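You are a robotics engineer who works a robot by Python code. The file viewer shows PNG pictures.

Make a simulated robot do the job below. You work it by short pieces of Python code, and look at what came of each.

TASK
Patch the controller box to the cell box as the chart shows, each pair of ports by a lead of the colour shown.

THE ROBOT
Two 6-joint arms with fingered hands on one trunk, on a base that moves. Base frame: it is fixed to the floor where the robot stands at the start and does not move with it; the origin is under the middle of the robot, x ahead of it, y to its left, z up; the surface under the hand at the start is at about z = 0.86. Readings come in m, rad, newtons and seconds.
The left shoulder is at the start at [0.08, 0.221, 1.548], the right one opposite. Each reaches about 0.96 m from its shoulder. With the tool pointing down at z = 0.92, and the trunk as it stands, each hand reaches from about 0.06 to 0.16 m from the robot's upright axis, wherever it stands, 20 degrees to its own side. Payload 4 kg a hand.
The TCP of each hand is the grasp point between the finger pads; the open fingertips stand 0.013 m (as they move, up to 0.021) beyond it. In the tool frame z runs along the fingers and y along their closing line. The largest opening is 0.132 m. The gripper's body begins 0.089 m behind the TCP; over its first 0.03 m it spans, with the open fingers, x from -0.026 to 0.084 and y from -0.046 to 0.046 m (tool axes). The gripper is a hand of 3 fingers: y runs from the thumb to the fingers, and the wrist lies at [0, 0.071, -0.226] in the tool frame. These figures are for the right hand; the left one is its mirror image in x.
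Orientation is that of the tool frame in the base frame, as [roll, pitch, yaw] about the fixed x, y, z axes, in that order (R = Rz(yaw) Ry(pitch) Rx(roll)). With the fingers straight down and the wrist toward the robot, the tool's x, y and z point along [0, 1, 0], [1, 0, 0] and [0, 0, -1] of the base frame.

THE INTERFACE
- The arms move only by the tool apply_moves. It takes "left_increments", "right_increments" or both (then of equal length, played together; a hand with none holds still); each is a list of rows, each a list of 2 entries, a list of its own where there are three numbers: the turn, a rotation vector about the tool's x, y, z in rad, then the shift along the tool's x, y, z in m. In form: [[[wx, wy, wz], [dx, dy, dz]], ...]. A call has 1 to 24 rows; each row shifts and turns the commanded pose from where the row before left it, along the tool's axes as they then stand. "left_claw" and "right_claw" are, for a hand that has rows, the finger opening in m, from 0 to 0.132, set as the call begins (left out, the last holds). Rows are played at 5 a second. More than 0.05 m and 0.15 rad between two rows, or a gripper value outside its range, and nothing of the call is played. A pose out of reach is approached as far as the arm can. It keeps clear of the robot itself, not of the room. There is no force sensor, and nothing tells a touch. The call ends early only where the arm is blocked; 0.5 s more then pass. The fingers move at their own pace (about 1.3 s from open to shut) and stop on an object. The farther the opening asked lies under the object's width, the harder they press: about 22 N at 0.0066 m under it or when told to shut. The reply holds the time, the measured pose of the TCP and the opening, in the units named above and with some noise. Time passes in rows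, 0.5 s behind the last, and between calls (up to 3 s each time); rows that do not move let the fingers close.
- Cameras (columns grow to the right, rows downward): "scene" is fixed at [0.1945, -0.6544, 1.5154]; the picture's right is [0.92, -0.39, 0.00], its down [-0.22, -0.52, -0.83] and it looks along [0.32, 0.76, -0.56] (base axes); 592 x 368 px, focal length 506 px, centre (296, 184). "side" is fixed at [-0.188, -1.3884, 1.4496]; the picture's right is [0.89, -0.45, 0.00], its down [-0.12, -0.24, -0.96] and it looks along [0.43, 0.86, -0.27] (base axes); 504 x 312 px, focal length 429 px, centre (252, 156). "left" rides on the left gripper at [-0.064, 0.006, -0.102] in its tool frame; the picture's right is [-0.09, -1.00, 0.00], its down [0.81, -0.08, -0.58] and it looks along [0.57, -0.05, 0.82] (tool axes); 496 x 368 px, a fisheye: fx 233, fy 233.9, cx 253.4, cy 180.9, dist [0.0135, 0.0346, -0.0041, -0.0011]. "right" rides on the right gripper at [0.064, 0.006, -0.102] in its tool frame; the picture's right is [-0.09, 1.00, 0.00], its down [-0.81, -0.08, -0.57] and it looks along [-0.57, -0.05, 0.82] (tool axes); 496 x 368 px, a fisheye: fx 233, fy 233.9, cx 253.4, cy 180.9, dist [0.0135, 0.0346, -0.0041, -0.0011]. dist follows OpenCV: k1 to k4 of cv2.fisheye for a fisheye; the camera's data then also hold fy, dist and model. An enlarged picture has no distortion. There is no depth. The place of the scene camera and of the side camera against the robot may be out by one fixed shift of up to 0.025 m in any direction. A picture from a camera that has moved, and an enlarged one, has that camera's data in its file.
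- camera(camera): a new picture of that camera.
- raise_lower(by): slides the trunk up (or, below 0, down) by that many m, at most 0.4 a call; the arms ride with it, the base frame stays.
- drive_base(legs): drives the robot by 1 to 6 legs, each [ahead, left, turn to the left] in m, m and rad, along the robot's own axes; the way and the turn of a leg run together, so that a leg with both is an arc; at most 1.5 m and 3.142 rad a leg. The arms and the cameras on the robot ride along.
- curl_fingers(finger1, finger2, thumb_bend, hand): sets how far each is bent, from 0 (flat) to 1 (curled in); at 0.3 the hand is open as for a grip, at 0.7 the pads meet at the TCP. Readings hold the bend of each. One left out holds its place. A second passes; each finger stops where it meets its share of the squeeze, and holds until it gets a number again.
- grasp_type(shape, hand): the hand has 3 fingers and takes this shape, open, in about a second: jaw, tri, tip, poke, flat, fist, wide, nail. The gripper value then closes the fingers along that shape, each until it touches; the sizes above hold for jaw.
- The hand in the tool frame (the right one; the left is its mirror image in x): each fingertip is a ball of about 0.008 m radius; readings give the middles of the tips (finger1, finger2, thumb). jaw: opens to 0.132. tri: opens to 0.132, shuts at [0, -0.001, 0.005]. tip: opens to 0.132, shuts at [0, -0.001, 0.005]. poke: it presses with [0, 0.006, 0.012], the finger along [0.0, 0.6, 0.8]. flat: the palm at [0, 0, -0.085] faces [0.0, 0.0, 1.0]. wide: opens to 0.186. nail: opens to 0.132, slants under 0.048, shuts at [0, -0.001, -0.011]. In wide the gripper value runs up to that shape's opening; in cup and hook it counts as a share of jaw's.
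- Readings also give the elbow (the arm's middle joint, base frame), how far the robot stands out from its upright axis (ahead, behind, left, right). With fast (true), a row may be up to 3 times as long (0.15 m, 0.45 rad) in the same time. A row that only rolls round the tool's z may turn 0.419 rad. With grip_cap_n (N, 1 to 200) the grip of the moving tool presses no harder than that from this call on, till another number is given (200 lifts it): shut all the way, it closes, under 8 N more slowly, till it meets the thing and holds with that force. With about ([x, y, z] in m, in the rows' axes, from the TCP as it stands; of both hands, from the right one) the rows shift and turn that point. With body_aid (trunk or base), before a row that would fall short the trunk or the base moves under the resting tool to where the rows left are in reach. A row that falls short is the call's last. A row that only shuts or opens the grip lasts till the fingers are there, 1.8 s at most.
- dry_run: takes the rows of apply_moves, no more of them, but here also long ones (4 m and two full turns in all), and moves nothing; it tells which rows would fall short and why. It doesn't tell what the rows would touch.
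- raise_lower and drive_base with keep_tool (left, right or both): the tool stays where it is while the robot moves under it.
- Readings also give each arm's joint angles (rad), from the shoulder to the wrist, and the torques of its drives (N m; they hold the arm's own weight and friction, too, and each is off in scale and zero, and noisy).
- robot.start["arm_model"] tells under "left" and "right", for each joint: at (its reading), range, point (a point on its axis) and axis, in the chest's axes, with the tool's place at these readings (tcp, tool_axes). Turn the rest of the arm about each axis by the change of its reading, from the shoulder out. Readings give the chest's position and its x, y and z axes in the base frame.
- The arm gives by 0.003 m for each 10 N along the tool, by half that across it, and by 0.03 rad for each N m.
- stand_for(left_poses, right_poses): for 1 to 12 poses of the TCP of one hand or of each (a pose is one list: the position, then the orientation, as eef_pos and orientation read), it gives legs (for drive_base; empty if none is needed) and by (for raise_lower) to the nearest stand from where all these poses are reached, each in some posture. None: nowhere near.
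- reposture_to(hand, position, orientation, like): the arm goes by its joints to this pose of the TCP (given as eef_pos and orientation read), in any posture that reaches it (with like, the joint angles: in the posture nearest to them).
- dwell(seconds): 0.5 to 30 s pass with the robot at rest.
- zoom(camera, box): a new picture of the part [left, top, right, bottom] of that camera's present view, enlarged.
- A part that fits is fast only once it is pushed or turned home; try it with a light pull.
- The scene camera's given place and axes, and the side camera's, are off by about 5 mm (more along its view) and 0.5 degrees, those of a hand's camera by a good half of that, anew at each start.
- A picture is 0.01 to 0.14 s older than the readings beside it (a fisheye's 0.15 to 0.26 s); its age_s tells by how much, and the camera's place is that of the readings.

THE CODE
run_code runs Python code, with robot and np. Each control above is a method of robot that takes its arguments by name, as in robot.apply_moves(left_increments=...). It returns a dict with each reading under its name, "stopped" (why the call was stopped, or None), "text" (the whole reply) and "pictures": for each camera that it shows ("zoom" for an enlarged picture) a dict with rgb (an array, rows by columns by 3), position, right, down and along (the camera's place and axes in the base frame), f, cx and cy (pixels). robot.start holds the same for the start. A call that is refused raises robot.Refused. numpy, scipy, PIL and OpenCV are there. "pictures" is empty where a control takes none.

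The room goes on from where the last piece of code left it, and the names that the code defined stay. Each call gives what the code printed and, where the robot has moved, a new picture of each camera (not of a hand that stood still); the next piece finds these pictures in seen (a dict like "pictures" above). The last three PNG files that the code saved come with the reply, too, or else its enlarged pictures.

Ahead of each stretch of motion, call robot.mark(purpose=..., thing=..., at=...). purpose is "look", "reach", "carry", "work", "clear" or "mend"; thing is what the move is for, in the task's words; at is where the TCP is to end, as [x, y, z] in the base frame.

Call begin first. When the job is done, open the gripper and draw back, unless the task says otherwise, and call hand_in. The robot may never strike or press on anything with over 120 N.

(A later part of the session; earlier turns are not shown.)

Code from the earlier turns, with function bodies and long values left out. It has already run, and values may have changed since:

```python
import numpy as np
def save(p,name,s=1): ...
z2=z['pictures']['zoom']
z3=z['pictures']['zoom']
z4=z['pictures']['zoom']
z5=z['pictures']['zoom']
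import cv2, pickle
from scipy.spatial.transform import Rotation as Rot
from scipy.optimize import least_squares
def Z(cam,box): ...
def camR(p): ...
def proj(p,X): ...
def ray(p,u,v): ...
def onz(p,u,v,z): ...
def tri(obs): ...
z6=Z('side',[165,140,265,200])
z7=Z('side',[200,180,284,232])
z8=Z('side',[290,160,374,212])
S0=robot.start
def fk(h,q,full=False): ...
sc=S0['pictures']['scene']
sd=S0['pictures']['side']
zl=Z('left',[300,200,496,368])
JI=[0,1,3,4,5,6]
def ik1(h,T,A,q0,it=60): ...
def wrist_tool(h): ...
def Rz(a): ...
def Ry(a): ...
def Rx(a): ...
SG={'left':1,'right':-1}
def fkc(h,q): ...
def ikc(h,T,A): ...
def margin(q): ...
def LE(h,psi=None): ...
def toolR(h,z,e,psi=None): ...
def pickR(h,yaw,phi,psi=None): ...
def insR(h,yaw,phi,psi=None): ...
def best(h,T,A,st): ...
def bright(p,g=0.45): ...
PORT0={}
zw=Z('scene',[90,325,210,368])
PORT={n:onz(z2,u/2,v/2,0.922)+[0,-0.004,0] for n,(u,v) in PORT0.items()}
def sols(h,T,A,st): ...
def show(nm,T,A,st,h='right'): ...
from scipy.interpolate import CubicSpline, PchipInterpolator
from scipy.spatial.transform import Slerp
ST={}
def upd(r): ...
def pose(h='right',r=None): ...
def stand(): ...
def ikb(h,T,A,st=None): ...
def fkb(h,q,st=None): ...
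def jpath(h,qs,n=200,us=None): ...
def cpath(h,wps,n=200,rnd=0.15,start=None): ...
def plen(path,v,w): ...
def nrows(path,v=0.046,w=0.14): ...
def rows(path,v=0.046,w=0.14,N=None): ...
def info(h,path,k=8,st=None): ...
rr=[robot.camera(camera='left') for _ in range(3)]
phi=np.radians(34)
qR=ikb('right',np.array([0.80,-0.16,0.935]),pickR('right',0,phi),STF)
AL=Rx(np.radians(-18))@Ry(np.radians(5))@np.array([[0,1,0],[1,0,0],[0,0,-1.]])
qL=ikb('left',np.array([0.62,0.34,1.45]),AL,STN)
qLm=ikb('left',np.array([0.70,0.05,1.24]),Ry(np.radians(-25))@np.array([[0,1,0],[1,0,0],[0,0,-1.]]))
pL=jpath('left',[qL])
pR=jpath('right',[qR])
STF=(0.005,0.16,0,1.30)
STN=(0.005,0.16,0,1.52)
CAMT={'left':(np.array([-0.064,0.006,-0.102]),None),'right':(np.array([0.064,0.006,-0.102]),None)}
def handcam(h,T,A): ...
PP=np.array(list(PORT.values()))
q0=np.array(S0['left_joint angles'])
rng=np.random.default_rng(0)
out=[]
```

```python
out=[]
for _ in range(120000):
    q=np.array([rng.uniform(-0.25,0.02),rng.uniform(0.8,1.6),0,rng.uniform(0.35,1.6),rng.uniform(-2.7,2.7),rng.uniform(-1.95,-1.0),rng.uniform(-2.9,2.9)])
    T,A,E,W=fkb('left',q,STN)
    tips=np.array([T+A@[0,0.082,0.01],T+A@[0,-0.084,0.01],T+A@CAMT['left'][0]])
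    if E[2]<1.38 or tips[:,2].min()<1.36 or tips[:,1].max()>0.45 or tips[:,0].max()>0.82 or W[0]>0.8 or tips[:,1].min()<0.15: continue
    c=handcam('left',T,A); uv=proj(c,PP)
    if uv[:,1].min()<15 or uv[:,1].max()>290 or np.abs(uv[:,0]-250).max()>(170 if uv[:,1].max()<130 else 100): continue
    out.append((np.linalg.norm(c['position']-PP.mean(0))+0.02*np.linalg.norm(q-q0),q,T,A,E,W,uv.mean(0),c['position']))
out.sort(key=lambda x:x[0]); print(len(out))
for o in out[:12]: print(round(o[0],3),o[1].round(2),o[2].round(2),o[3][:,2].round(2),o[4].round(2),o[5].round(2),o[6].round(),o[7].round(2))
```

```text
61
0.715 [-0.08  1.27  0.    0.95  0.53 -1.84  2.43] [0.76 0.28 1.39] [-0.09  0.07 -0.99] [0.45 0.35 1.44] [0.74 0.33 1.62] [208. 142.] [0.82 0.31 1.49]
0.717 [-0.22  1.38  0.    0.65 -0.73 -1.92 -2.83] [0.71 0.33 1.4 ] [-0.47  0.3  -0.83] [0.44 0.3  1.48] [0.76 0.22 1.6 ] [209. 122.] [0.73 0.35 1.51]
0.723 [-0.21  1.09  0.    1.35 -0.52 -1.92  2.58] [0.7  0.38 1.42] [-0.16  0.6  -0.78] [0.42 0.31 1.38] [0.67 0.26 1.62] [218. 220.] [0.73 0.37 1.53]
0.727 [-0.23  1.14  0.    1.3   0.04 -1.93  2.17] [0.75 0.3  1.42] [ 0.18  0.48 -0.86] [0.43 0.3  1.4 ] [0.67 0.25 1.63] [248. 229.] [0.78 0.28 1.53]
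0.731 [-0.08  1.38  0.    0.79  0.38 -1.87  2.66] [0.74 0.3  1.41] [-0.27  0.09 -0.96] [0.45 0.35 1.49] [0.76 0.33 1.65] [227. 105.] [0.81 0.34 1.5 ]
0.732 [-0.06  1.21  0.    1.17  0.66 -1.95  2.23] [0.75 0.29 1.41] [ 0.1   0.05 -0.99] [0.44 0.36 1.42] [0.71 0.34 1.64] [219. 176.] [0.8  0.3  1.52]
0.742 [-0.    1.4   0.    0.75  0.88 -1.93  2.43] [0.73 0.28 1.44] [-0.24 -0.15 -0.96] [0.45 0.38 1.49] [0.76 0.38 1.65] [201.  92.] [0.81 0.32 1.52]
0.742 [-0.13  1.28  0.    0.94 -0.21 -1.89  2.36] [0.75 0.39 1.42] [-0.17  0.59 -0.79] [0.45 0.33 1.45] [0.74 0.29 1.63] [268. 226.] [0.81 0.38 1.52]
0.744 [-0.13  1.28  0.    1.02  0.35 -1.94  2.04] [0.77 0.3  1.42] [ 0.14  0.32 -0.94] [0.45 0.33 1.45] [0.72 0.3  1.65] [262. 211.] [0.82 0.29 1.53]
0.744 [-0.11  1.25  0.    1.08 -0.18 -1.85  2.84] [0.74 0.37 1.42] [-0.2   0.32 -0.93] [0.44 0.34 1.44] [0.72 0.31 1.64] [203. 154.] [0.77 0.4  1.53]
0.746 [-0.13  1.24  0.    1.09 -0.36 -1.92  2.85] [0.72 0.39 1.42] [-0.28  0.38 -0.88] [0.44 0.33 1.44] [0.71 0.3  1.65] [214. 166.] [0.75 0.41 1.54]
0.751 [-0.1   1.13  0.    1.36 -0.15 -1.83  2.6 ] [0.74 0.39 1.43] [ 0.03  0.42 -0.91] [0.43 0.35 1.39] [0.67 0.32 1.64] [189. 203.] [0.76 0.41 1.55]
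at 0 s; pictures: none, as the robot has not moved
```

```python
qL=np.array([-0.10,1.36,0,0.86,0.3,-1.86,2.68])
T,A,E,W=fkb('left',qL,STN); print(T,A[:,2],E,W,proj(handcam('left',T,A),PP).round().T)
qLm=np.array([-0.22,0.95,0,0.98,0.2,-1.80,0.7])
pL=jpath('left',[qLm,qL]); 
for t,a in pL[::14]:
    print(t.round(3),(t+a@[0,0.082,0.01]).round(3),(t+a@[0,-0.084,0.01]).round(3))
qR=ikb('right',np.array([0.80,-0.16,0.935]),pickR('right',0,phi),STF); pR=jpath('right',[qR])
N=max(nrows(pL),nrows(pR)); print(N)
rl,rr_=rows(pL,N=N),rows(pR,N=N)
d=robot.dry_run(left_increments=rl,right_increments=rr_); print(d)
```

```text
[0.746  0.298  1.4191] [-0.2241  0.1302 -0.9658] [0.4514 0.3434 1.4786] [0.7454 0.3139 1.655 ] [[249. 261. 273. 229. 241. 253. 212. 223. 235. 205. 217. 229. 186. 198. 210. 170. 181. 192.]
 [114. 131. 147. 126. 142. 157. 138. 152. 167.  57.  75.  93.  72.  89. 106.  86. 102. 117.]]
[0.709 0.06  1.018] [0.786 0.062 1.047] [0.639 0.057 0.97 ]
[0.744 0.058 1.065] [0.819 0.065 1.099] [0.678 0.048 1.013]
[0.774 0.057 1.112] [0.846 0.071 1.15 ] [0.712 0.042 1.056]
[0.798 0.059 1.157] [0.867 0.081 1.198] [0.741 0.036 1.099]
[0.816 0.063 1.199] [0.88  0.094 1.241] [0.764 0.033 1.14 ]
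[0.829 0.069 1.236] [0.887 0.108 1.279] [0.782 0.03  1.177]
[0.836 0.077 1.27 ] [0.888 0.125 1.312] [0.796 0.03  1.212]
[0.839 0.088 1.302] [0.883 0.146 1.341] [0.806 0.033 1.246]
[0.837 0.1   1.33 ] [0.871 0.167 1.366] [0.814 0.039 1.277]
[0.831 0.114 1.355] [0.852 0.187 1.386] [0.819 0.046 1.306]
[0.82  0.126 1.377] [0.826 0.204 1.403] [0.82  0.054 1.332]
[0.805 0.136 1.396] [0.795 0.215 1.417] [0.819 0.063 1.356]
[0.787 0.142 1.413] [0.761 0.219 1.429] [0.816 0.071 1.377]
[0.768 0.144 1.428] [0.725 0.213 1.441] [0.811 0.079 1.396]
[0.75  0.14  1.444] [0.691 0.197 1.455] [0.806 0.085 1.413]
22
{'stopped': None, 'text': 'every row is in reach\nleft fingertips at the last pose, as now bent (base frame): [[0.697, 0.197, 1.46], [0.682, 0.178, 1.462], [0.798, 0.092, 1.424]]\nright fingertips at the last pose, as now bent (base frame): [[0.824, -0.382, 1.216], [0.812, -0.392, 1.198], [0.783, -0.25, 1.158]]', 'every row is in reach': '', 'left fingertips at the last pose, as now bent (base frame)': [[0.697, 0.197, 1.46], [0.682, 0.178, 1.462], [0.798, 0.092, 1.424]], 'right fingertips at the last pose, as now bent (base frame)': [[0.824, -0.382, 1.216], [0.812, -0.392, 1.198], [0.783, -0.25, 1.158]], 'pictures': {}}
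at 0 s; pictures: scene, side
```

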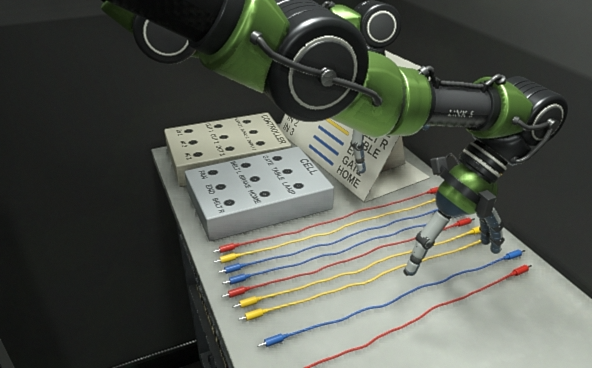

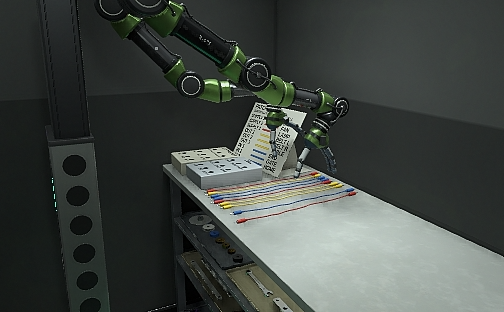

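```python
qLm=np.array([-0.22,0.82,0,1.22,0.2,-1.92,0.7])
pL=jpath('left',[qLm,qL]); print(max((t+a@[0,0.082,0.01])[0] for t,a in pL))
for t,a in pL[:100:14]:
    print(t.round(3),(t+a@[0,0.082,0.01]).round(3))
N=max(nrows(pL),nrows(pR)); rl,rr_=rows(pL,N=N),rows(pR,N=N); print(N)
d=robot.dry_run(left_increments=rl,right_increments=rr_); print(d['text'])
assert 'every row is in reach' in d['text']
robot.mark(purpose='reach',thing='blue lead, far plug',at=[0.80,-0.16,0.935])
r=upd(robot.grasp_type(shape='tip',hand='right')); print(r['right_fingertips'],r['right_bend'])
r=upd(robot.apply_moves(left_increments=rl,right_increments=rr_,right_claw=0.022)); print(r['text']); R1=r
print(pR[-1][0],pL[-1][0])
```

```text
0.8509432252697777
[0.709 0.06  1.018] [0.786 0.062 1.047]
[0.741 0.061 1.082] [0.815 0.071 1.117]
[0.765 0.065 1.143] [0.835 0.084 1.182]
[0.78  0.071 1.195] [0.845 0.1   1.237]
[0.791 0.078 1.233] [0.85  0.117 1.276]
[0.798 0.086 1.266] [0.85  0.135 1.308]
[0.802 0.096 1.298] [0.846 0.154 1.338]
[0.803 0.107 1.327] [0.837 0.173 1.364]
21
every row is in reach
left fingertips at the last pose, as now bent (base frame): [[0.697, 0.196, 1.46], [0.682, 0.178, 1.462], [0.798, 0.092, 1.424]]
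right fingertips at the last pose, as now bent (base frame): [[0.824, -0.382, 1.216], [0.812, -0.392, 1.198], [0.784, -0.25, 1.158]]
[[0.0128, 0.0742, 0.0047], [-0.0116, 0.0735, 0.0046], [-0.0004, -0.0745, 0.0037]] [0.3, 0.3, 0.3]
time: 6.6
left_eef_pos: [0.744, 0.1397, 1.4476]
left_orientation: [2.885, -0.053, -2.279]
left_gripper_width: 0.1318
left_shape: jaw
left_bend: [0.3, 0.3, 0.3]
left_fingertips: [[-0.0117, 0.0736, 0.0055], [0.0117, 0.0742, 0.0055], [-0.0005, -0.0754, 0.0039]]
left_joint angles: [-0.096, 1.332, 0.0, 0.935, 0.304, -1.906, 2.691]
left_joint torques: [0.03, 25.85, -0.93, 6.56, 0.36, 0.36, -0.13]
left_elbow: [0.4552, 0.1838, 1.4959]
right_eef_pos: [0.7972, -0.3181, 1.1845]
right_orientation: [2.608, -0.865, 0.667]
right_gripper_width: 0.0218
right_shape: tip
right_bend: [0.63, 0.63, 0.63]
right_fingertips: [[0.0124, 0.0188, 0.0063], [-0.0124, 0.0195, 0.0055], [0.0002, -0.0199, 0.0044]]
right_joint angles: [0.293, 0.565, 0.0, 1.368, 0.789, -1.518, 0.665]
right_joint torques: [1.54, 17.83, -1.24, 7.99, 0.62, 0.56, -0.07]
right_elbow: [0.3063, -0.2896, 1.2493]
left joints allow a turn about the tool's z of: [0.698, -0.349]
right joints allow a turn about the tool's z of: [1.92, -3.84]
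trunk travel left (down, up): [-0.8, 0.04]
robot x, y, heading: [0.0015, -0.0043, 0.002]
stands out: [0.832, 0.29, 0.298, 0.449]
chest position: [0.0054, -0.0011, 1.548]
chest axes: [[1.0, 0.0, -0.0039], [0.0, 1.0, 0.0006], [0.0039, -0.0006, 1.0]]
[ 0.8008 -0.3191  1.183 ] [0.7459 0.1388 1.4471]
at 7 s; pictures: scene, right, left, side
```

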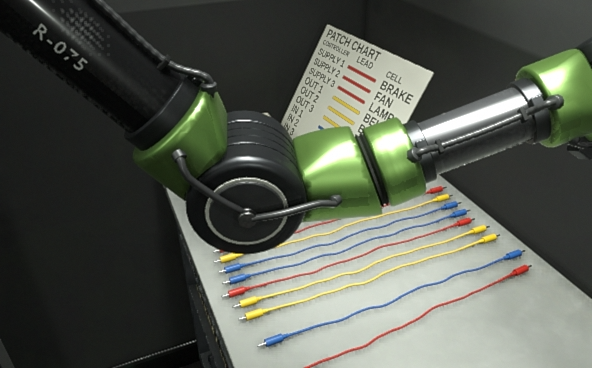

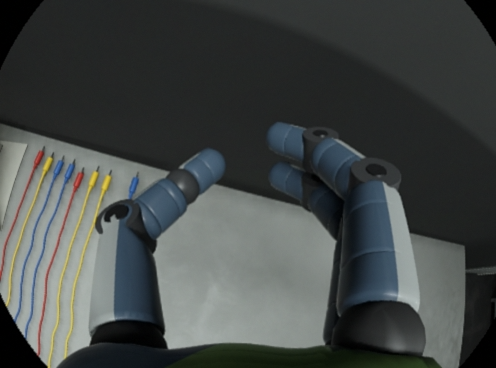

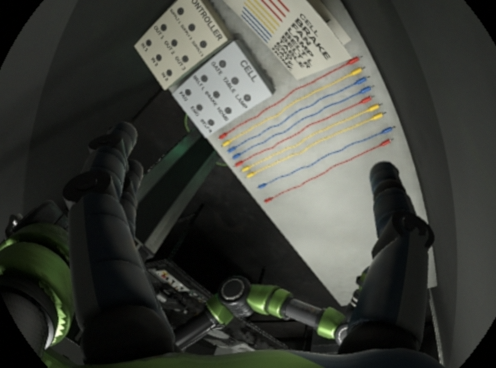

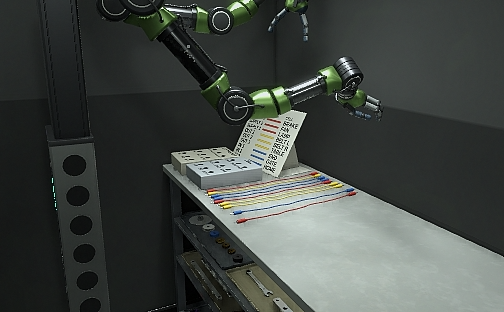

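```python
zc_=Z('side',[228,104,312,186]); save(zc_,'a.png',2)
zh=Z('side',[320,65,404,125]); save(zh,'b.png',2)
zf=Z('right',[90,70,410,330]); save(zf,'c.png',2)
print(zf['f'],zf['cx'],zf['cy'],zf['rgb'].shape)
print(R1['pictures']['right']['position'],seen['right']['position'],zf['position'])
```

```text
264.1 255.1 212.1 (496, 496, 3)
Traceback (most recent call last):
  File "code15", line 6, in <module>
    print(R1['pictures']['right']['position'],seen['right']['position'],zf['position'])
          ~~~~~~~~~~~~~~^^^^^^^^^
KeyError: 'right'
at 7 s; pictures: a.png, b.png, c.png
```

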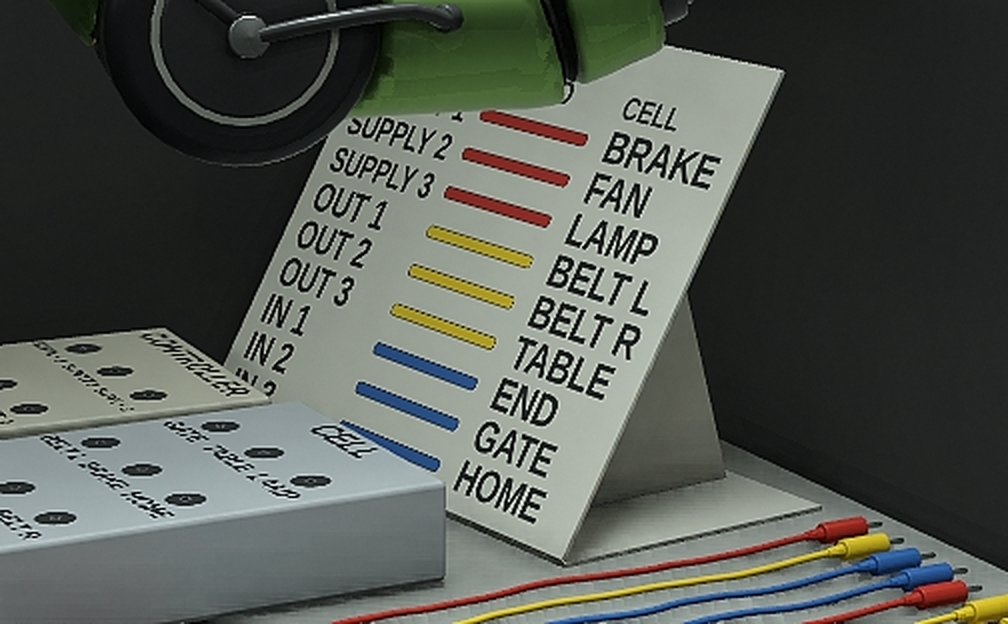

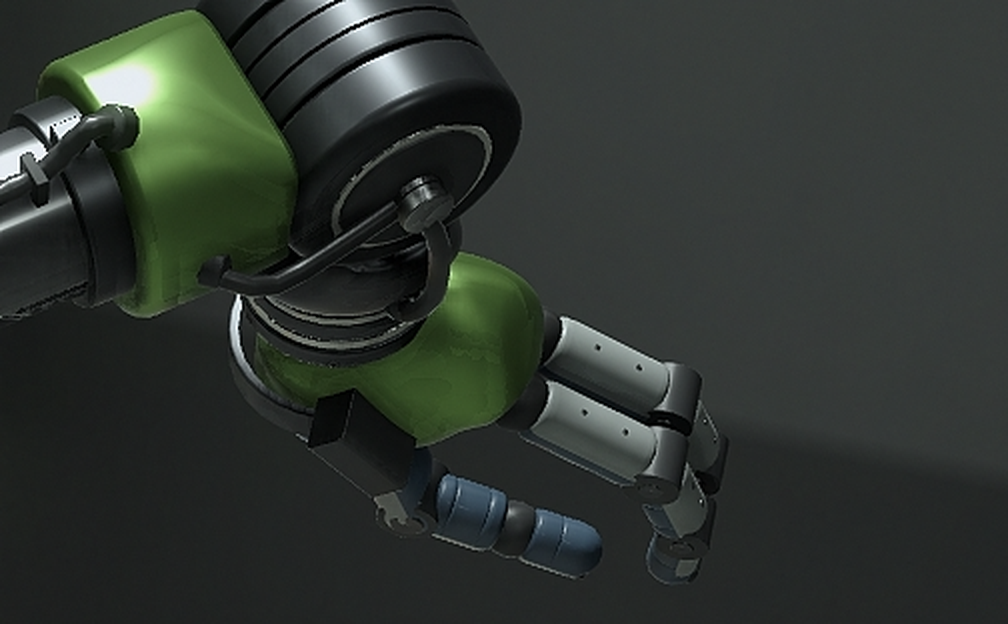

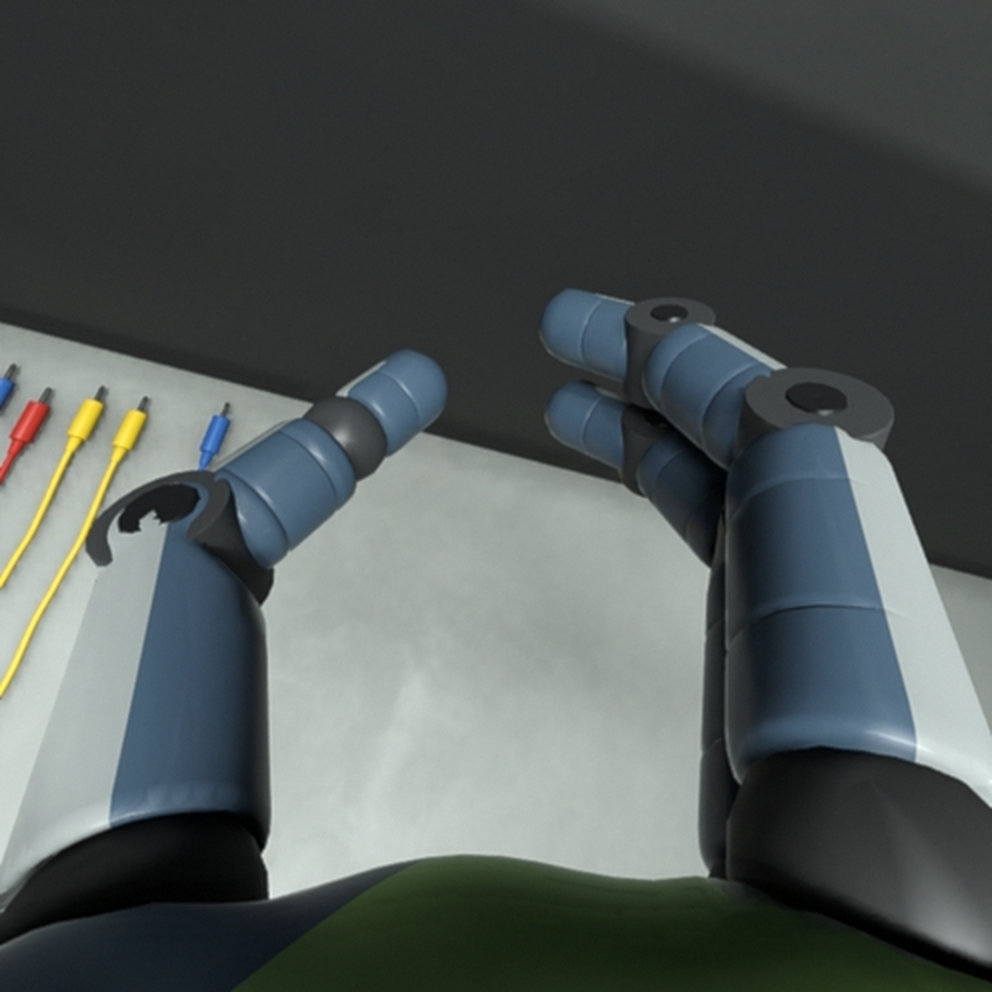

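```python
def toolcam(p,h='right'):
    q=dict(p); q['position']=np.array([0.064*-SG[h],0.006,-0.102]); M=CAMT[h][1]; q['right'],q['down'],q['along']=M; return q
zt=toolcam(zf)
def onx(p,u,v,x):
    d=ray(p,u,v); return p['position']+d*(x-p['position'][0])/d[0]
print('tips proj',proj(zt,ST['right_fingertips'])*2)
print('thumb tip',onx(zt,409/2,387/2,0),'dip',onx(zt,344/2,436/2,0),'pip',onx(zt,160/2,512/2,0.011),onx(zt,160/2,512/2,0.013))
print('f1 tip',onx(zt,580/2,326/2,0.0124),'dip',onx(zt,668/2,314/2,0.0124+0.009),'pip',onx(zt,815/2,398/2,0.0124+0.011))
print('thumb base',onx(zt,110/2,860/2,0.008),'f1 base',onx(zt,880/2,830/2,0.02))
T,A=pose()
for nm,uv in dict(thumbtip=(578,550),tdip=(513,528),tpip=(402,510)).items():
    dd=A.T@ray(zh,uv[0]/2,uv[1]/2); o=A.T@(zh['position']-T); print(nm,o+dd*(0-o[0])/dd[0])
print(proj(zh,T+np.array(ST['right_fingertips'])@A.T)*2)
print(seen['right']['position'],zf['position'],T+A@[0.064,0.006,-0.102])
```

```text
tips proj [[589.4941 329.2924]
 [593.3778 422.2463]
 [426.6273 393.923 ]]
thumb tip [ 0.     -0.0249  0.0087] dip [ 0.     -0.0361 -0.0101] pip [ 0.011  -0.0536 -0.0427] [ 0.013  -0.0514 -0.045 ]
f1 tip [0.0124 0.0169 0.0084] dip [ 0.0214  0.0317 -0.0089] pip [ 0.0234  0.0424 -0.0431]
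thumb base [ 0.008  -0.0355 -0.0856] f1 base [ 0.02    0.0264 -0.0888]
thumbtip [ 0.     -0.0105 -0.0088]
tdip [ 0.     -0.0218 -0.0279]
tpip [ 0.     -0.0485 -0.0507]
[[690.529  521.4665]
 [677.6017 587.4625]
 [578.8866 574.8342]]
[ 0.7488 -0.2978  1.2928] [ 0.7488 -0.2978  1.2928] [ 0.7466 -0.2985  1.2922]
at 7 s; pictures: none, as the robot has not moved
```

```python
zb=Z('left',[60,20,330,330]); save(bright(zb,0.5),'a.png',2)
im=bright(zb,0.5).copy()
zp=Z('left',[125,0,285,140]); save(zp,'b.png',2)
print(zb['position'])
```

```text
[0.805  0.1795 1.5429]
at 7 s; pictures: a.png, b.png
```

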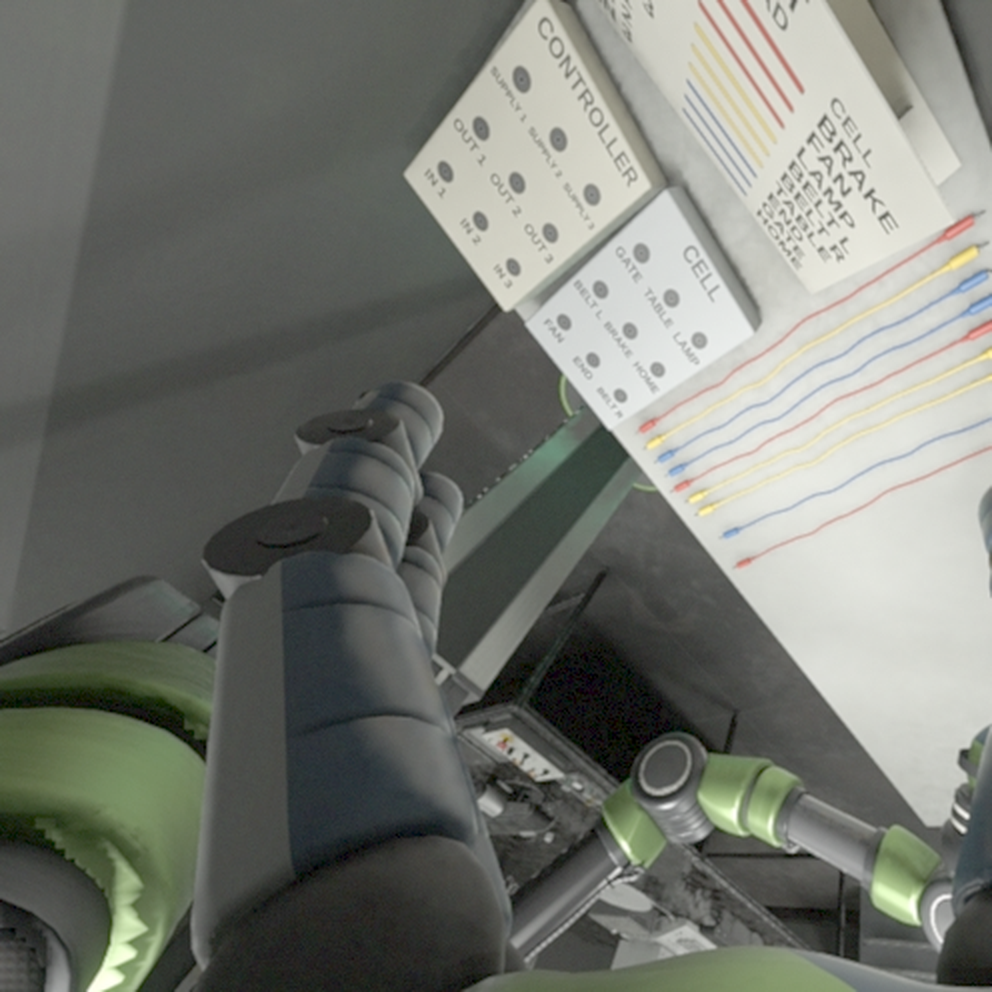

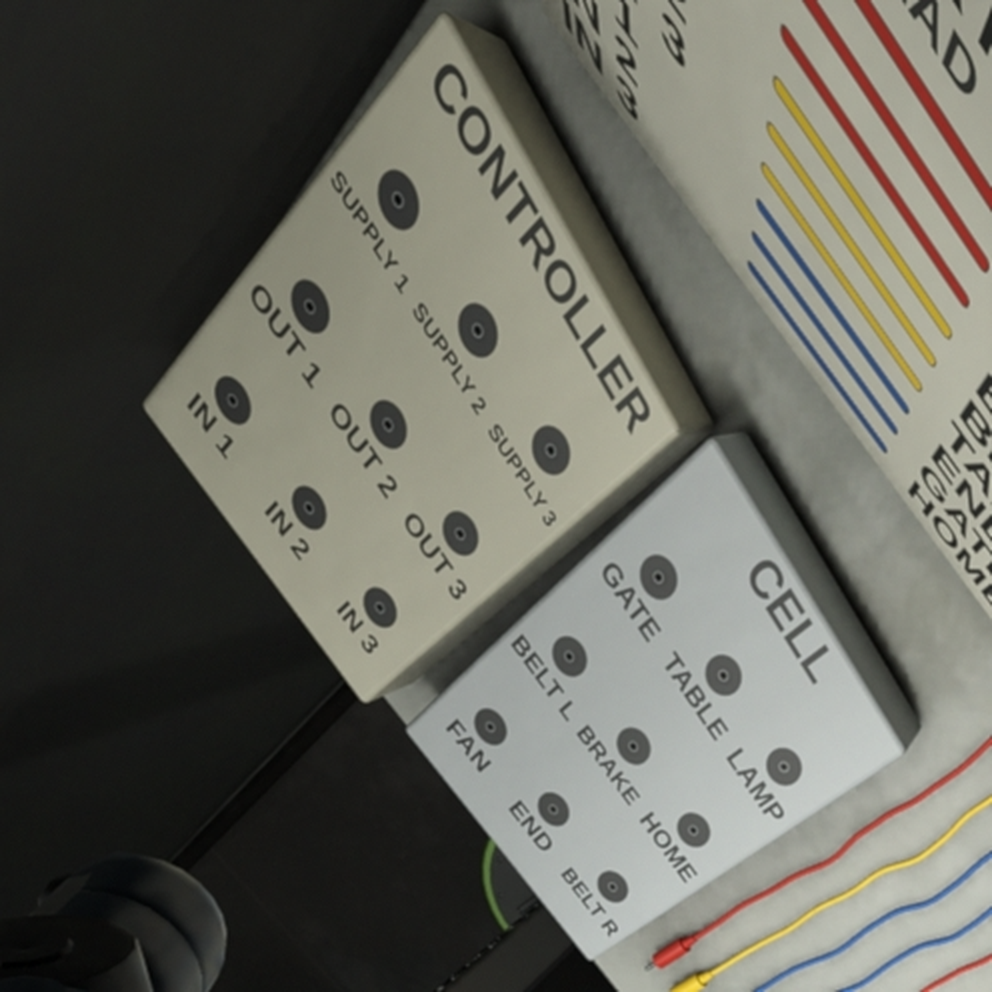

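```python
print('base rim',[onz(zb,560/2,385/2,z).round(2) for z in (0.15,0.3)],[onz(zb,650/2,490/2,z).round(2) for z in (0.15,0.3)])
print('wall floor',onz(zp,355/2,700/2,0),onz(zp,192/2,865/2,0))
NAMES=[['GATE','TABLE','LAMP'],['BELT L','BRAKE','HOME'],['FAN','END','BELT R']],[['SUPPLY 1','SUPPLY 2','SUPPLY 3'],['OUT 1','OUT 2','OUT 3'],['IN 1','IN 2','IN 3']]
def rectify(p,C,half=0.02,res=0.0001):
    g=np.arange(-half,half+1e-9,res); X,Y=np.meshgrid(g,g)
    uv=proj(p,np.c_[X.ravel()+C[0],Y.ravel()+C[1],np.full(X.size,C[2])]).astype(np.float32).reshape(len(g),len(g),2)-0.5
    return cv2.remap(p['rgb'],uv[...,0],uv[...,1],cv2.INTER_CUBIC,borderValue=0),g
def disc(p,uv0,z=0.922,dbg=False):
    C=onz(p,uv0[0],uv0[1],z); r0=0.0115
    for it in range(3):
        th=np.linspace(0,2*np.pi,72,endpoint=False); rs=np.arange(r0-0.004,r0+0.004,0.0001)
        P=C+np.stack([np.outer(np.cos(th),rs),np.outer(np.sin(th),rs),np.zeros((72,len(rs)))],-1)
        uv=proj(p,P.reshape(-1,3)).astype(np.float32).reshape(72,len(rs),2)-0.5
        g=cv2.remap(p['rgb'].astype(np.float32).mean(2),uv[...,0],uv[...,1],cv2.INTER_LINEAR)
        g=cv2.GaussianBlur(g,(0,0),sigmaX=2,sigmaY=0.01); dg=np.gradient(g,axis=1); k=dg.argmax(1)
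        e=[]
        for i in range(72):
            w=np.clip(dg[i]-0.5*dg[i,k[i]],0,None); w[np.abs(np.arange(len(rs))-k[i])>10]=0; e.append((w@rs)/max(w.sum(),1e-9))
        e=np.array(e); f=least_squares(lambda x:(x[0]+x[1]*np.cos(th)+x[2]*np.sin(th)-e)*1e3,[r0,0,0],loss='cauchy',f_scale=0.15,x_scale=1e-3)
        C=C+[f.x[1],f.x[2],0]; r0=float(np.clip(f.x[0],0.009,0.014))
    return proj(p,C)[0],f.x[0],np.median(np.abs(f.fun))
LP={'SUPPLY 1':(398,199),'SUPPLY 2':(477,330),'SUPPLY 3':(550,449),'OUT 1':(310,306),'OUT 2':(388,424),'OUT 3':(460,533),'IN 1':(232,400),'IN 2':(309,507),'IN 3':(380,607),'GATE':(658,577),'TABLE':(723,675),'LAMP':(783,767),'BELT L':(569,656),'BRAKE':(633,746),'HOME':(693,830),'FAN':(490,727),'END':(553,808),'BELT R':(612,886)}
SP={'SUPPLY 1':(501,108),'SUPPLY 2':(543,139),'SUPPLY 3':(587,171),'OUT 1':(351,124),'OUT 2':(388,156),'OUT 3':(429,188),'IN 1':(195,141),'IN 2':(230,173),'IN 3':(267,207),'GATE':(682,211),'TABLE':(741,246),'LAMP':(802,284),'BELT L':(524,233),'BRAKE':(578,269),'HOME':(636,308),'FAN':(359,255),'END':(410,293),'BELT R':(464,333)}
OBS=[]  # (camera, frame id, picture, name, uv, sigma px)
def light(p): return {k:v for k,v in p.items() if k!='rgb'}
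for cam,fid,p,D in (('scene',0,z2,PORT0),('side',0,z6,SP),('left',1,zp,LP),('left',0,zl,{'LAMP':(472,160),'HOME':(775,270),'BRAKE':(625,364),'BELT L':(516,432),'FAN':(772,562)})):
    rs=[]
    for n,(u,v) in D.items():
        uv,r,e=disc(p,(u/2,v/2)); rs.append((r*1e3,e,*(uv-[u/2,v/2]))); OBS.append((cam,fid,light(p),n,uv,0.25))
    print(cam,np.array(rs).mean(0),np.abs(np.array(rs)).max(0))
```

```text
base rim [array([-0.27,  0.21,  0.15]), array([-0.16,  0.21,  0.3 ])] [array([-0.26, -0.25,  0.15]), array([-0.14, -0.21,  0.3 ])]
wall floor [-0.3828  0.5174  0.    ] [-0.9167  0.5183  0.    ]
scene [10.8359  0.1229  0.2423  0.2873] [10.9142  0.1722  0.5517  0.571 ]
side [11.0216  0.2051  0.1491  0.1924] [11.1164  0.2909  0.4253  0.4095]
left [10.856   0.0769  0.2924  0.3502] [10.9182  0.1203  0.5094  0.7654]
left [10.7275  0.0478 -0.0605 -0.0801] [10.746   0.0623  0.6023  0.3028]
at 7 s; pictures: none, as the robot has not moved
```

```python
def adj(p,x):
    # shift and turn in the camera's own axes
    q=dict(p); R=camR(p); R=Rot.from_matrix(R).as_matrix(); q['position']=np.array(p['position'])+R.T@x[:3]; R2=Rot.from_rotvec(x[3:6]).as_matrix().T@R
    q['right'],q['down'],q['along']=R2; return q
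CAL={c:np.zeros(6) for c in ('scene','side','left','right')}
def grid(b):
    P={}
    for k in range(2):
        for i in range(3):
            for j in range(3):
                P[NAMES[k][i][j]]=np.array([b[3*k],b[3*k+1],b[6]])+Rz(b[3*k+2])@[(1-i)*b[7],(1-j)*b[8],0]
    return P
BOX=np.array([0.464,0.196,0,0.455,0.397,0.05,0.922,0.075,0.06])
TOBS=[] # fingertips etc: (camera, frame, picture, point in base frame or None, uv, sigma)
def BA():
    global BOX,PORT
    cams=['scene','side','left','right']; fr=sorted({(c,f) for c,f,*_ in OBS if c in('left','right')})
    def res(x):
        P=grid(x[24:33]); r=[]
        for c,f,p,n,uv,s in OBS:
            d=x[6*cams.index(c):6*cams.index(c)+6].copy()
            if (c,f) in fr: k=33+6*fr.index((c,f)); d=d+x[k:k+6]
            r+=list((proj(adj(p,d),P[n])[0]-uv)/s)
        for c,p,X,uv,s in TOBS:
            r+=list((proj(adj(p,x[6*cams.index(c):6*cams.index(c)+6]),X)[0]-uv)/s)
        for i,c in enumerate(cams):
            r+=list(x[6*i:6*i+6]/([0.012]*3+[0.009]*3 if i<2 else [0.003]*3+[0.005]*3))
        r+=list(x[33:]/np.tile([0.0008]*3+[0.002]*3,len(fr)))
        return np.array(r)
    x0=np.r_[np.concatenate([CAL[c] for c in cams]),BOX,np.zeros(6*len(fr))]
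    f=least_squares(res,x0,x_scale=1e-3,loss='soft_l1',f_scale=3)
    for i,c in enumerate(cams): CAL[c]=f.x[6*i:6*i+6]
    BOX=f.x[24:33]; PORT=grid(BOX); sd_=np.sqrt(np.diag(np.linalg.inv(f.jac.T@f.jac)))
    print('rms',np.sqrt(np.mean(f.fun**2)),'\nBOX',BOX,'\n sd',sd_[24:33]); print({c:CAL[c] for c in cams})
    return f
f=BA()
def C(p,cam): return adj(p,CAL[cam])
for nm,o in dict(far9=[(C(z4,'scene'),461,290),(C(z8,'side'),812/2,393/2),(z5,405/2,872/2)],far8=[(C(z4,'scene'),441,242.5),(C(z8,'side'),786/2,349/2),(z5,530/2,735/2)],near8=[(C(z3,'scene'),578/2,613/2),(C(z7,'side'),360/2,408/2)]).items(): print(nm,tri(o))
robot.mark(purpose='reach',thing='blue lead, far plug',at=[0.80,-0.16,0.935])
r=upd(robot.drive_base(legs=[[0,0.165,0]])); print(r['stopped'],r['robot x, y, heading'],r['right_eef_pos'],r['left_eef_pos'],r['stands out'],r['chest position'])
```

```text
rms 0.2847341418051238 
BOX [ 0.4679  0.1935 -0.0005  0.4603  0.3973 -0.0557  0.9203  0.0742  0.0601] 
 sd [0.0015 0.0014 0.0034 0.0018 0.0017 0.0034 0.0033 0.0003 0.0002]
{'scene': array([ 0.0056,  0.0099,  0.0038,  0.0071, -0.    ,  0.0041]), 'side': array([ 0.0016,  0.0113, -0.0051,  0.0033,  0.0001,  0.0007]), 'left': array([-0.004 ,  0.0008,  0.0007,  0.0012,  0.0016,  0.0023]), 'right': array([ 0.,  0.,  0.,  0., -0.,  0.])}
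far9 (array([ 0.8621, -0.1979,  0.8635]), [np.float64(0.0010727756321815677), np.float64(0.0012681404602876182), np.float64(0.0018930885249859352)])
far8 (array([ 0.8818, -0.1618,  0.8634]), [np.float64(0.0012812607392779026), np.float64(0.0013313477278403887), np.float64(0.0020136866388816045)])
near8 (array([ 0.3414, -0.1704,  0.867 ]), [np.float64(0.00012536229571196144), np.float64(0.00012536229571183808)])
None [-0.0016, 0.1635, -0.0] [0.7984, -0.1603, 1.1835] [0.7437, 0.2996, 1.4481] [0.832, 0.29, 0.292, 0.454] [0.0062, 0.1587, 1.5467]
at 8 s; pictures: scene, right, left, side
```

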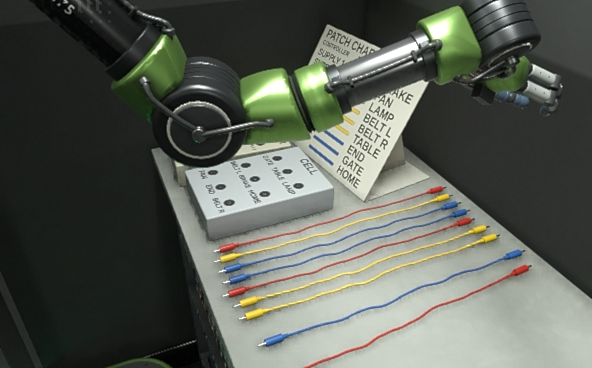

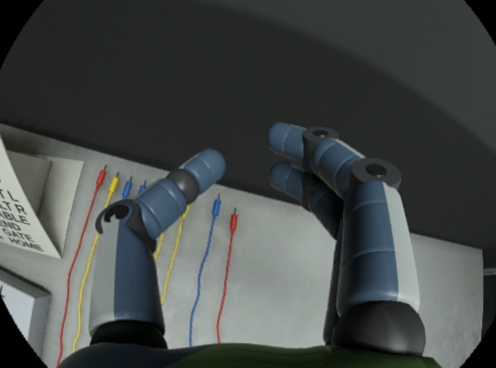

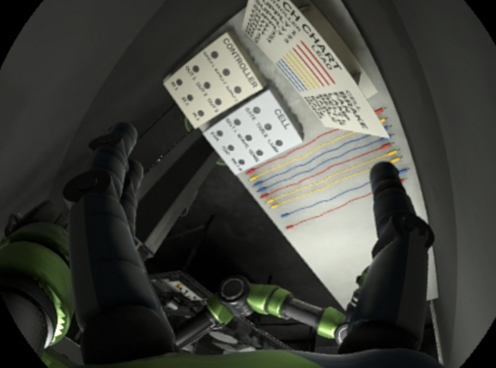

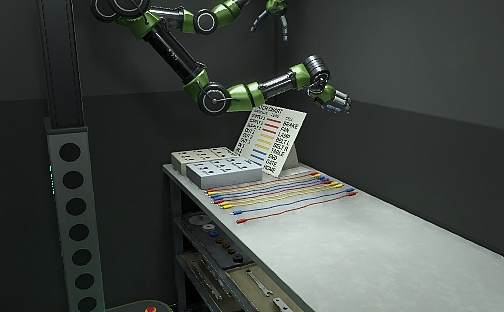

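```python
def ZX(cam,X,half=None,px=None):
    # enlarged picture round a point of the base frame
    p=RAW(cam); uv=proj(p,X).mean(0) if cam in('scene','side') else proj(C(p,cam),X).mean(0)
    if cam in('scene','side'): uv=proj(C(p,cam),X).mean(0)
    w,h={'scene':(592,368),'side':(504,312)}.get(cam,(496,368))
    hw=px if px else w/12; hh=hw*h/w if cam in('scene','side') else hw
    u=np.clip(uv[0],hw,w-hw); v=np.clip(uv[1],hh,h-hh)
    return Z(cam,[u-hw,v-hh,u+hw,v+hh])
def RAW(cam):
    return {'scene':sc,'side':sd}.get(cam) or robot.camera(camera=cam)['pictures'][cam]
def tipsb(h='right'):
    T,A=pose(h); return T+np.array(ST[h+'_fingertips'])@A.T
def draw(p,pts=(),circ=(),s=2,lines=()):
    im=cv2.resize(p['rgb'],None,fx=s,fy=s,interpolation=cv2.INTER_CUBIC)
    for X in pts:
        u,v=proj(p,X)[0]*s; cv2.drawMarker(im,(int(u),int(v)),(0,255,0),cv2.MARKER_CROSS,12,1)
    for X,r in circ:
        d=np.array(X)-p['position']; D=np.linalg.norm(d); d/=D; a=np.cross(d,[0.1,0.2,1]); a/=np.linalg.norm(a); b=np.cross(d,a); th=np.linspace(0,2*np.pi,60)
        uv=proj(p,X-d*r*r/D+np.sqrt(r*r-r**4/D**2)*(np.outer(np.cos(th),a)+np.outer(np.sin(th),b)))*s
        cv2.polylines(im,[(uv*16-8).astype(np.int32)],False,(0,255,0),1,cv2.LINE_AA,4)
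    for Ls in lines:
        cv2.polylines(im,[(proj(p,Ls)*s*16-8).astype(np.int32)],False,(0,255,0),1,cv2.LINE_AA,4)
    return im
tp=tipsb()
za=ZX('right',tp,px=70); zb2=ZX('scene',tp); zc2=ZX('side',tp)
save(draw(C(za,'right'),circ=[(t,0.008) for t in tp]),'a.png')
save(draw(C(zb2,'scene'),circ=[(t,0.008) for t in tp]),'b.png')
save(draw(C(zc2,'side'),circ=[(t,0.008) for t in tp]),'c.png')
T,A=pose(); print(A.T@(za['position']-T), ST['right_fingertips'], za['f'],zb2['f'])
print(Rot.from_matrix(camR(za)@A@CAMT['right'][1].T).as_rotvec())
```

```text
[ 0.0657  0.0047 -0.101 ] [[0.0124, 0.0188, 0.0063], [-0.0124, 0.0195, 0.0055], [0.0002, -0.0199, 0.0044]] 765.2 3000.6
[ 0.0007 -0.003   0.0004]
at 8 s; pictures: a.png, b.png, c.png
```

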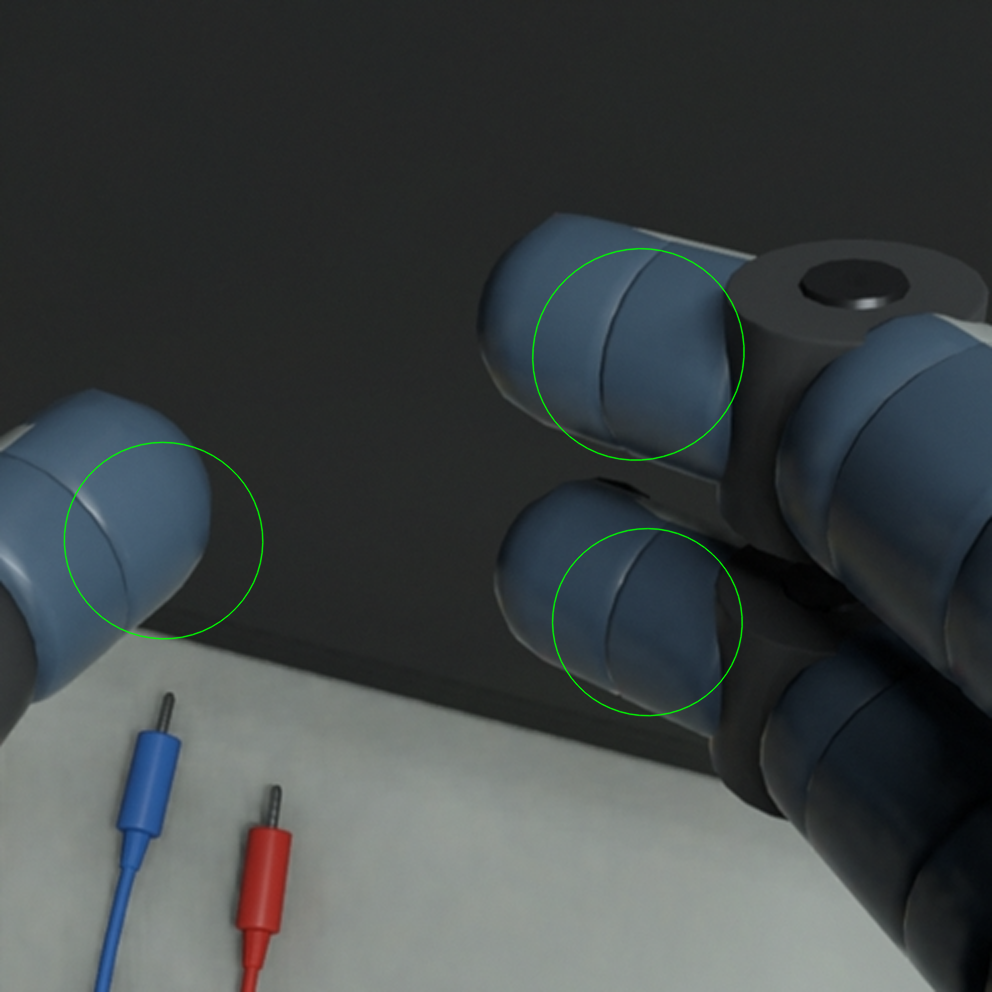

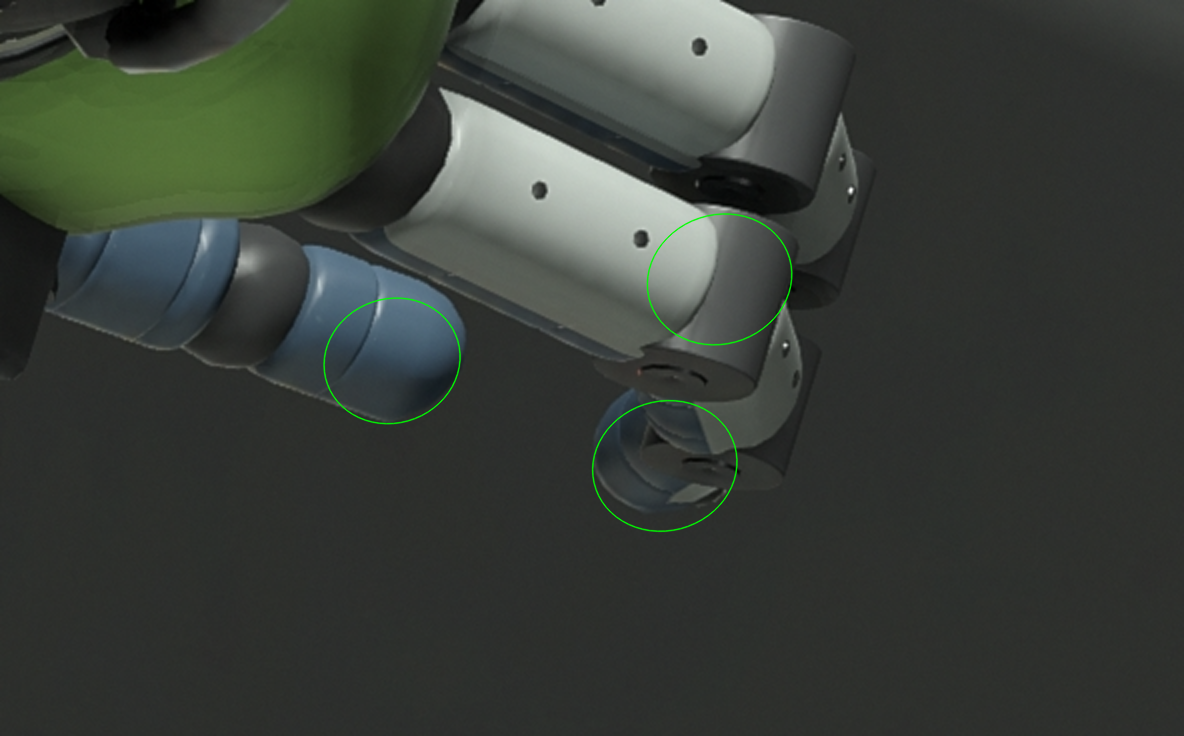

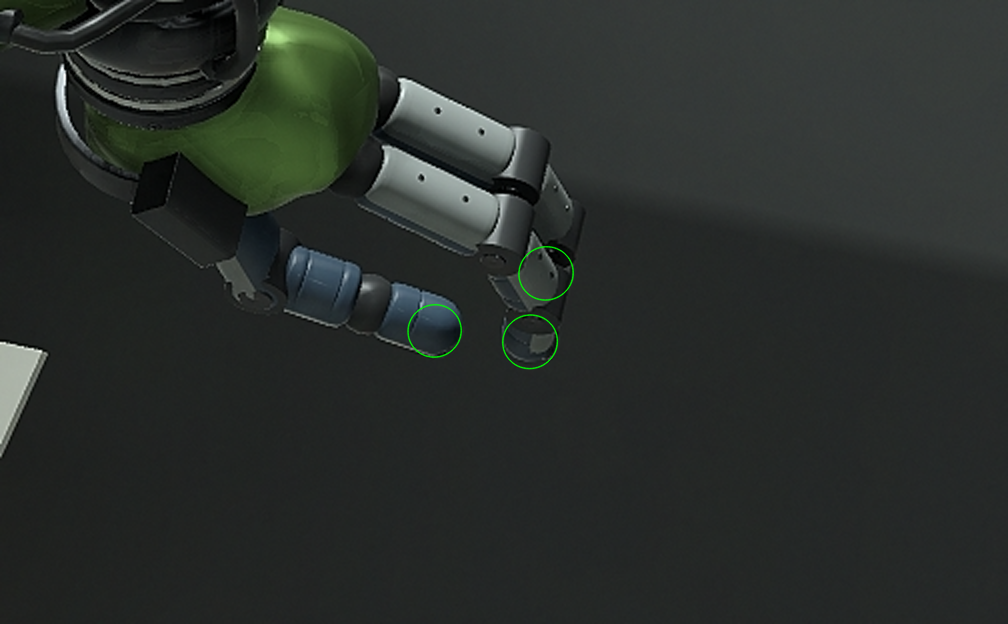

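```python
for h in ('left','right'):
    m=-SG[h]; al=np.array([-0.572*m,-0.0540,0.8185]); al/=np.linalg.norm(al); rg=np.array([-0.094,m*0.9956,0]); rg-=al*(rg@al); rg/=np.linalg.norm(rg)
    CAMT[h]=(np.array([0.064*m,0.006,-0.102]),np.array([rg,np.cross(al,rg),al]))
def cpose(p,h='right'):
    A=Rot.from_matrix(camR(p).T@CAMT[h][1]).as_matrix(); return p['position']-A@CAMT[h][0],A
Tc,Ac=cpose(za); print(Tc,pose()[0])
TIP22=np.array([[0.012,0.019,0.006],[-0.012,0.019,0.006],[0,-0.020,0.0045]])
tp=Tc+TIP22@Ac.T
TOBS=[('right',light(za),tp[0],np.array([587,320])/2,3),('right',light(za),tp[1],np.array([590,575])/2,3),('right',light(za),tp[2],np.array([108,495])/2,4),
('scene',light(zb2),tp[2],np.array([398,345])/2,4),('scene',light(zb2),tp[1],np.array([660,450])/2,4),('side',light(zc2),tp[2],np.array([432,325])/2,2),('side',light(zc2),tp[1],np.array([530,337])/2,2)]
def addports(p,cam,fid,names=None,thr=0.22):
    k=0; pc=C(p,cam); H,W=p['rgb'].shape[:2]
    for n in (names or PORT):
        if (PORT[n]-pc['position'])@pc['along']<0.01: continue
        uv=proj(pc,PORT[n]+[[0,0,0],[0.014,0,0],[-0.014,0,0],[0,0.014,0],[0,-0.014,0]])
        if uv.min()<0 or uv[:,0].max()>W or uv[:,1].max()>H: continue
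        try: u,r,e=disc(pc,uv[0],PORT[n][2])
        except Exception as ex: continue
        if e<thr and abs(r-0.0109)<0.0004: OBS.append((cam,fid,light(p),n,u,0.25)); k+=1
    return k
zp2=Z('left',[155,20,315,180]); print(addports(zp2,'left',2))
f=BA()
save(draw(C(za,'right'),circ=[(t,0.008) for t in tp]),'a.png')
robot.mark(purpose='reach',thing='blue lead, far plug',at=[0.80,-0.16,0.94])
r=upd(robot.raise_lower(by=-0.24)); print(r['stopped'],r['robot x, y, heading'],r['right_eef_pos'],r['left_eef_pos'],r['chest position'])
```

```text
[ 0.7998 -0.1588  1.1839] [ 0.7984 -0.1603  1.1835]
18
rms 0.3845411569425489 
BOX [ 0.4688  0.1919 -0.0002  0.4611  0.395  -0.0553  0.9203  0.074   0.0599] 
 sd [0.0012 0.001  0.0029 0.0014 0.0013 0.0029 0.0009 0.0002 0.0002]
{'scene': array([ 0.0073,  0.0106,  0.0062,  0.0071, -0.0005,  0.0038]), 'side': array([ 0.0037,  0.0116, -0.0009,  0.0032, -0.0005,  0.0007]), 'left': array([-0.0037, -0.0008,  0.0015,  0.0001,  0.0025,  0.0038]), 'right': array([ 0.003 ,  0.0015,  0.0002, -0.0007,  0.0013, -0.0012])}
None [-0.001, 0.1626, 0.002] [0.7977, -0.154, 0.947] [0.7444, 0.3047, 1.2091] [0.0061, 0.1637, 1.3088]
at 12 s; pictures: scene, right, left, side, a.png
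```

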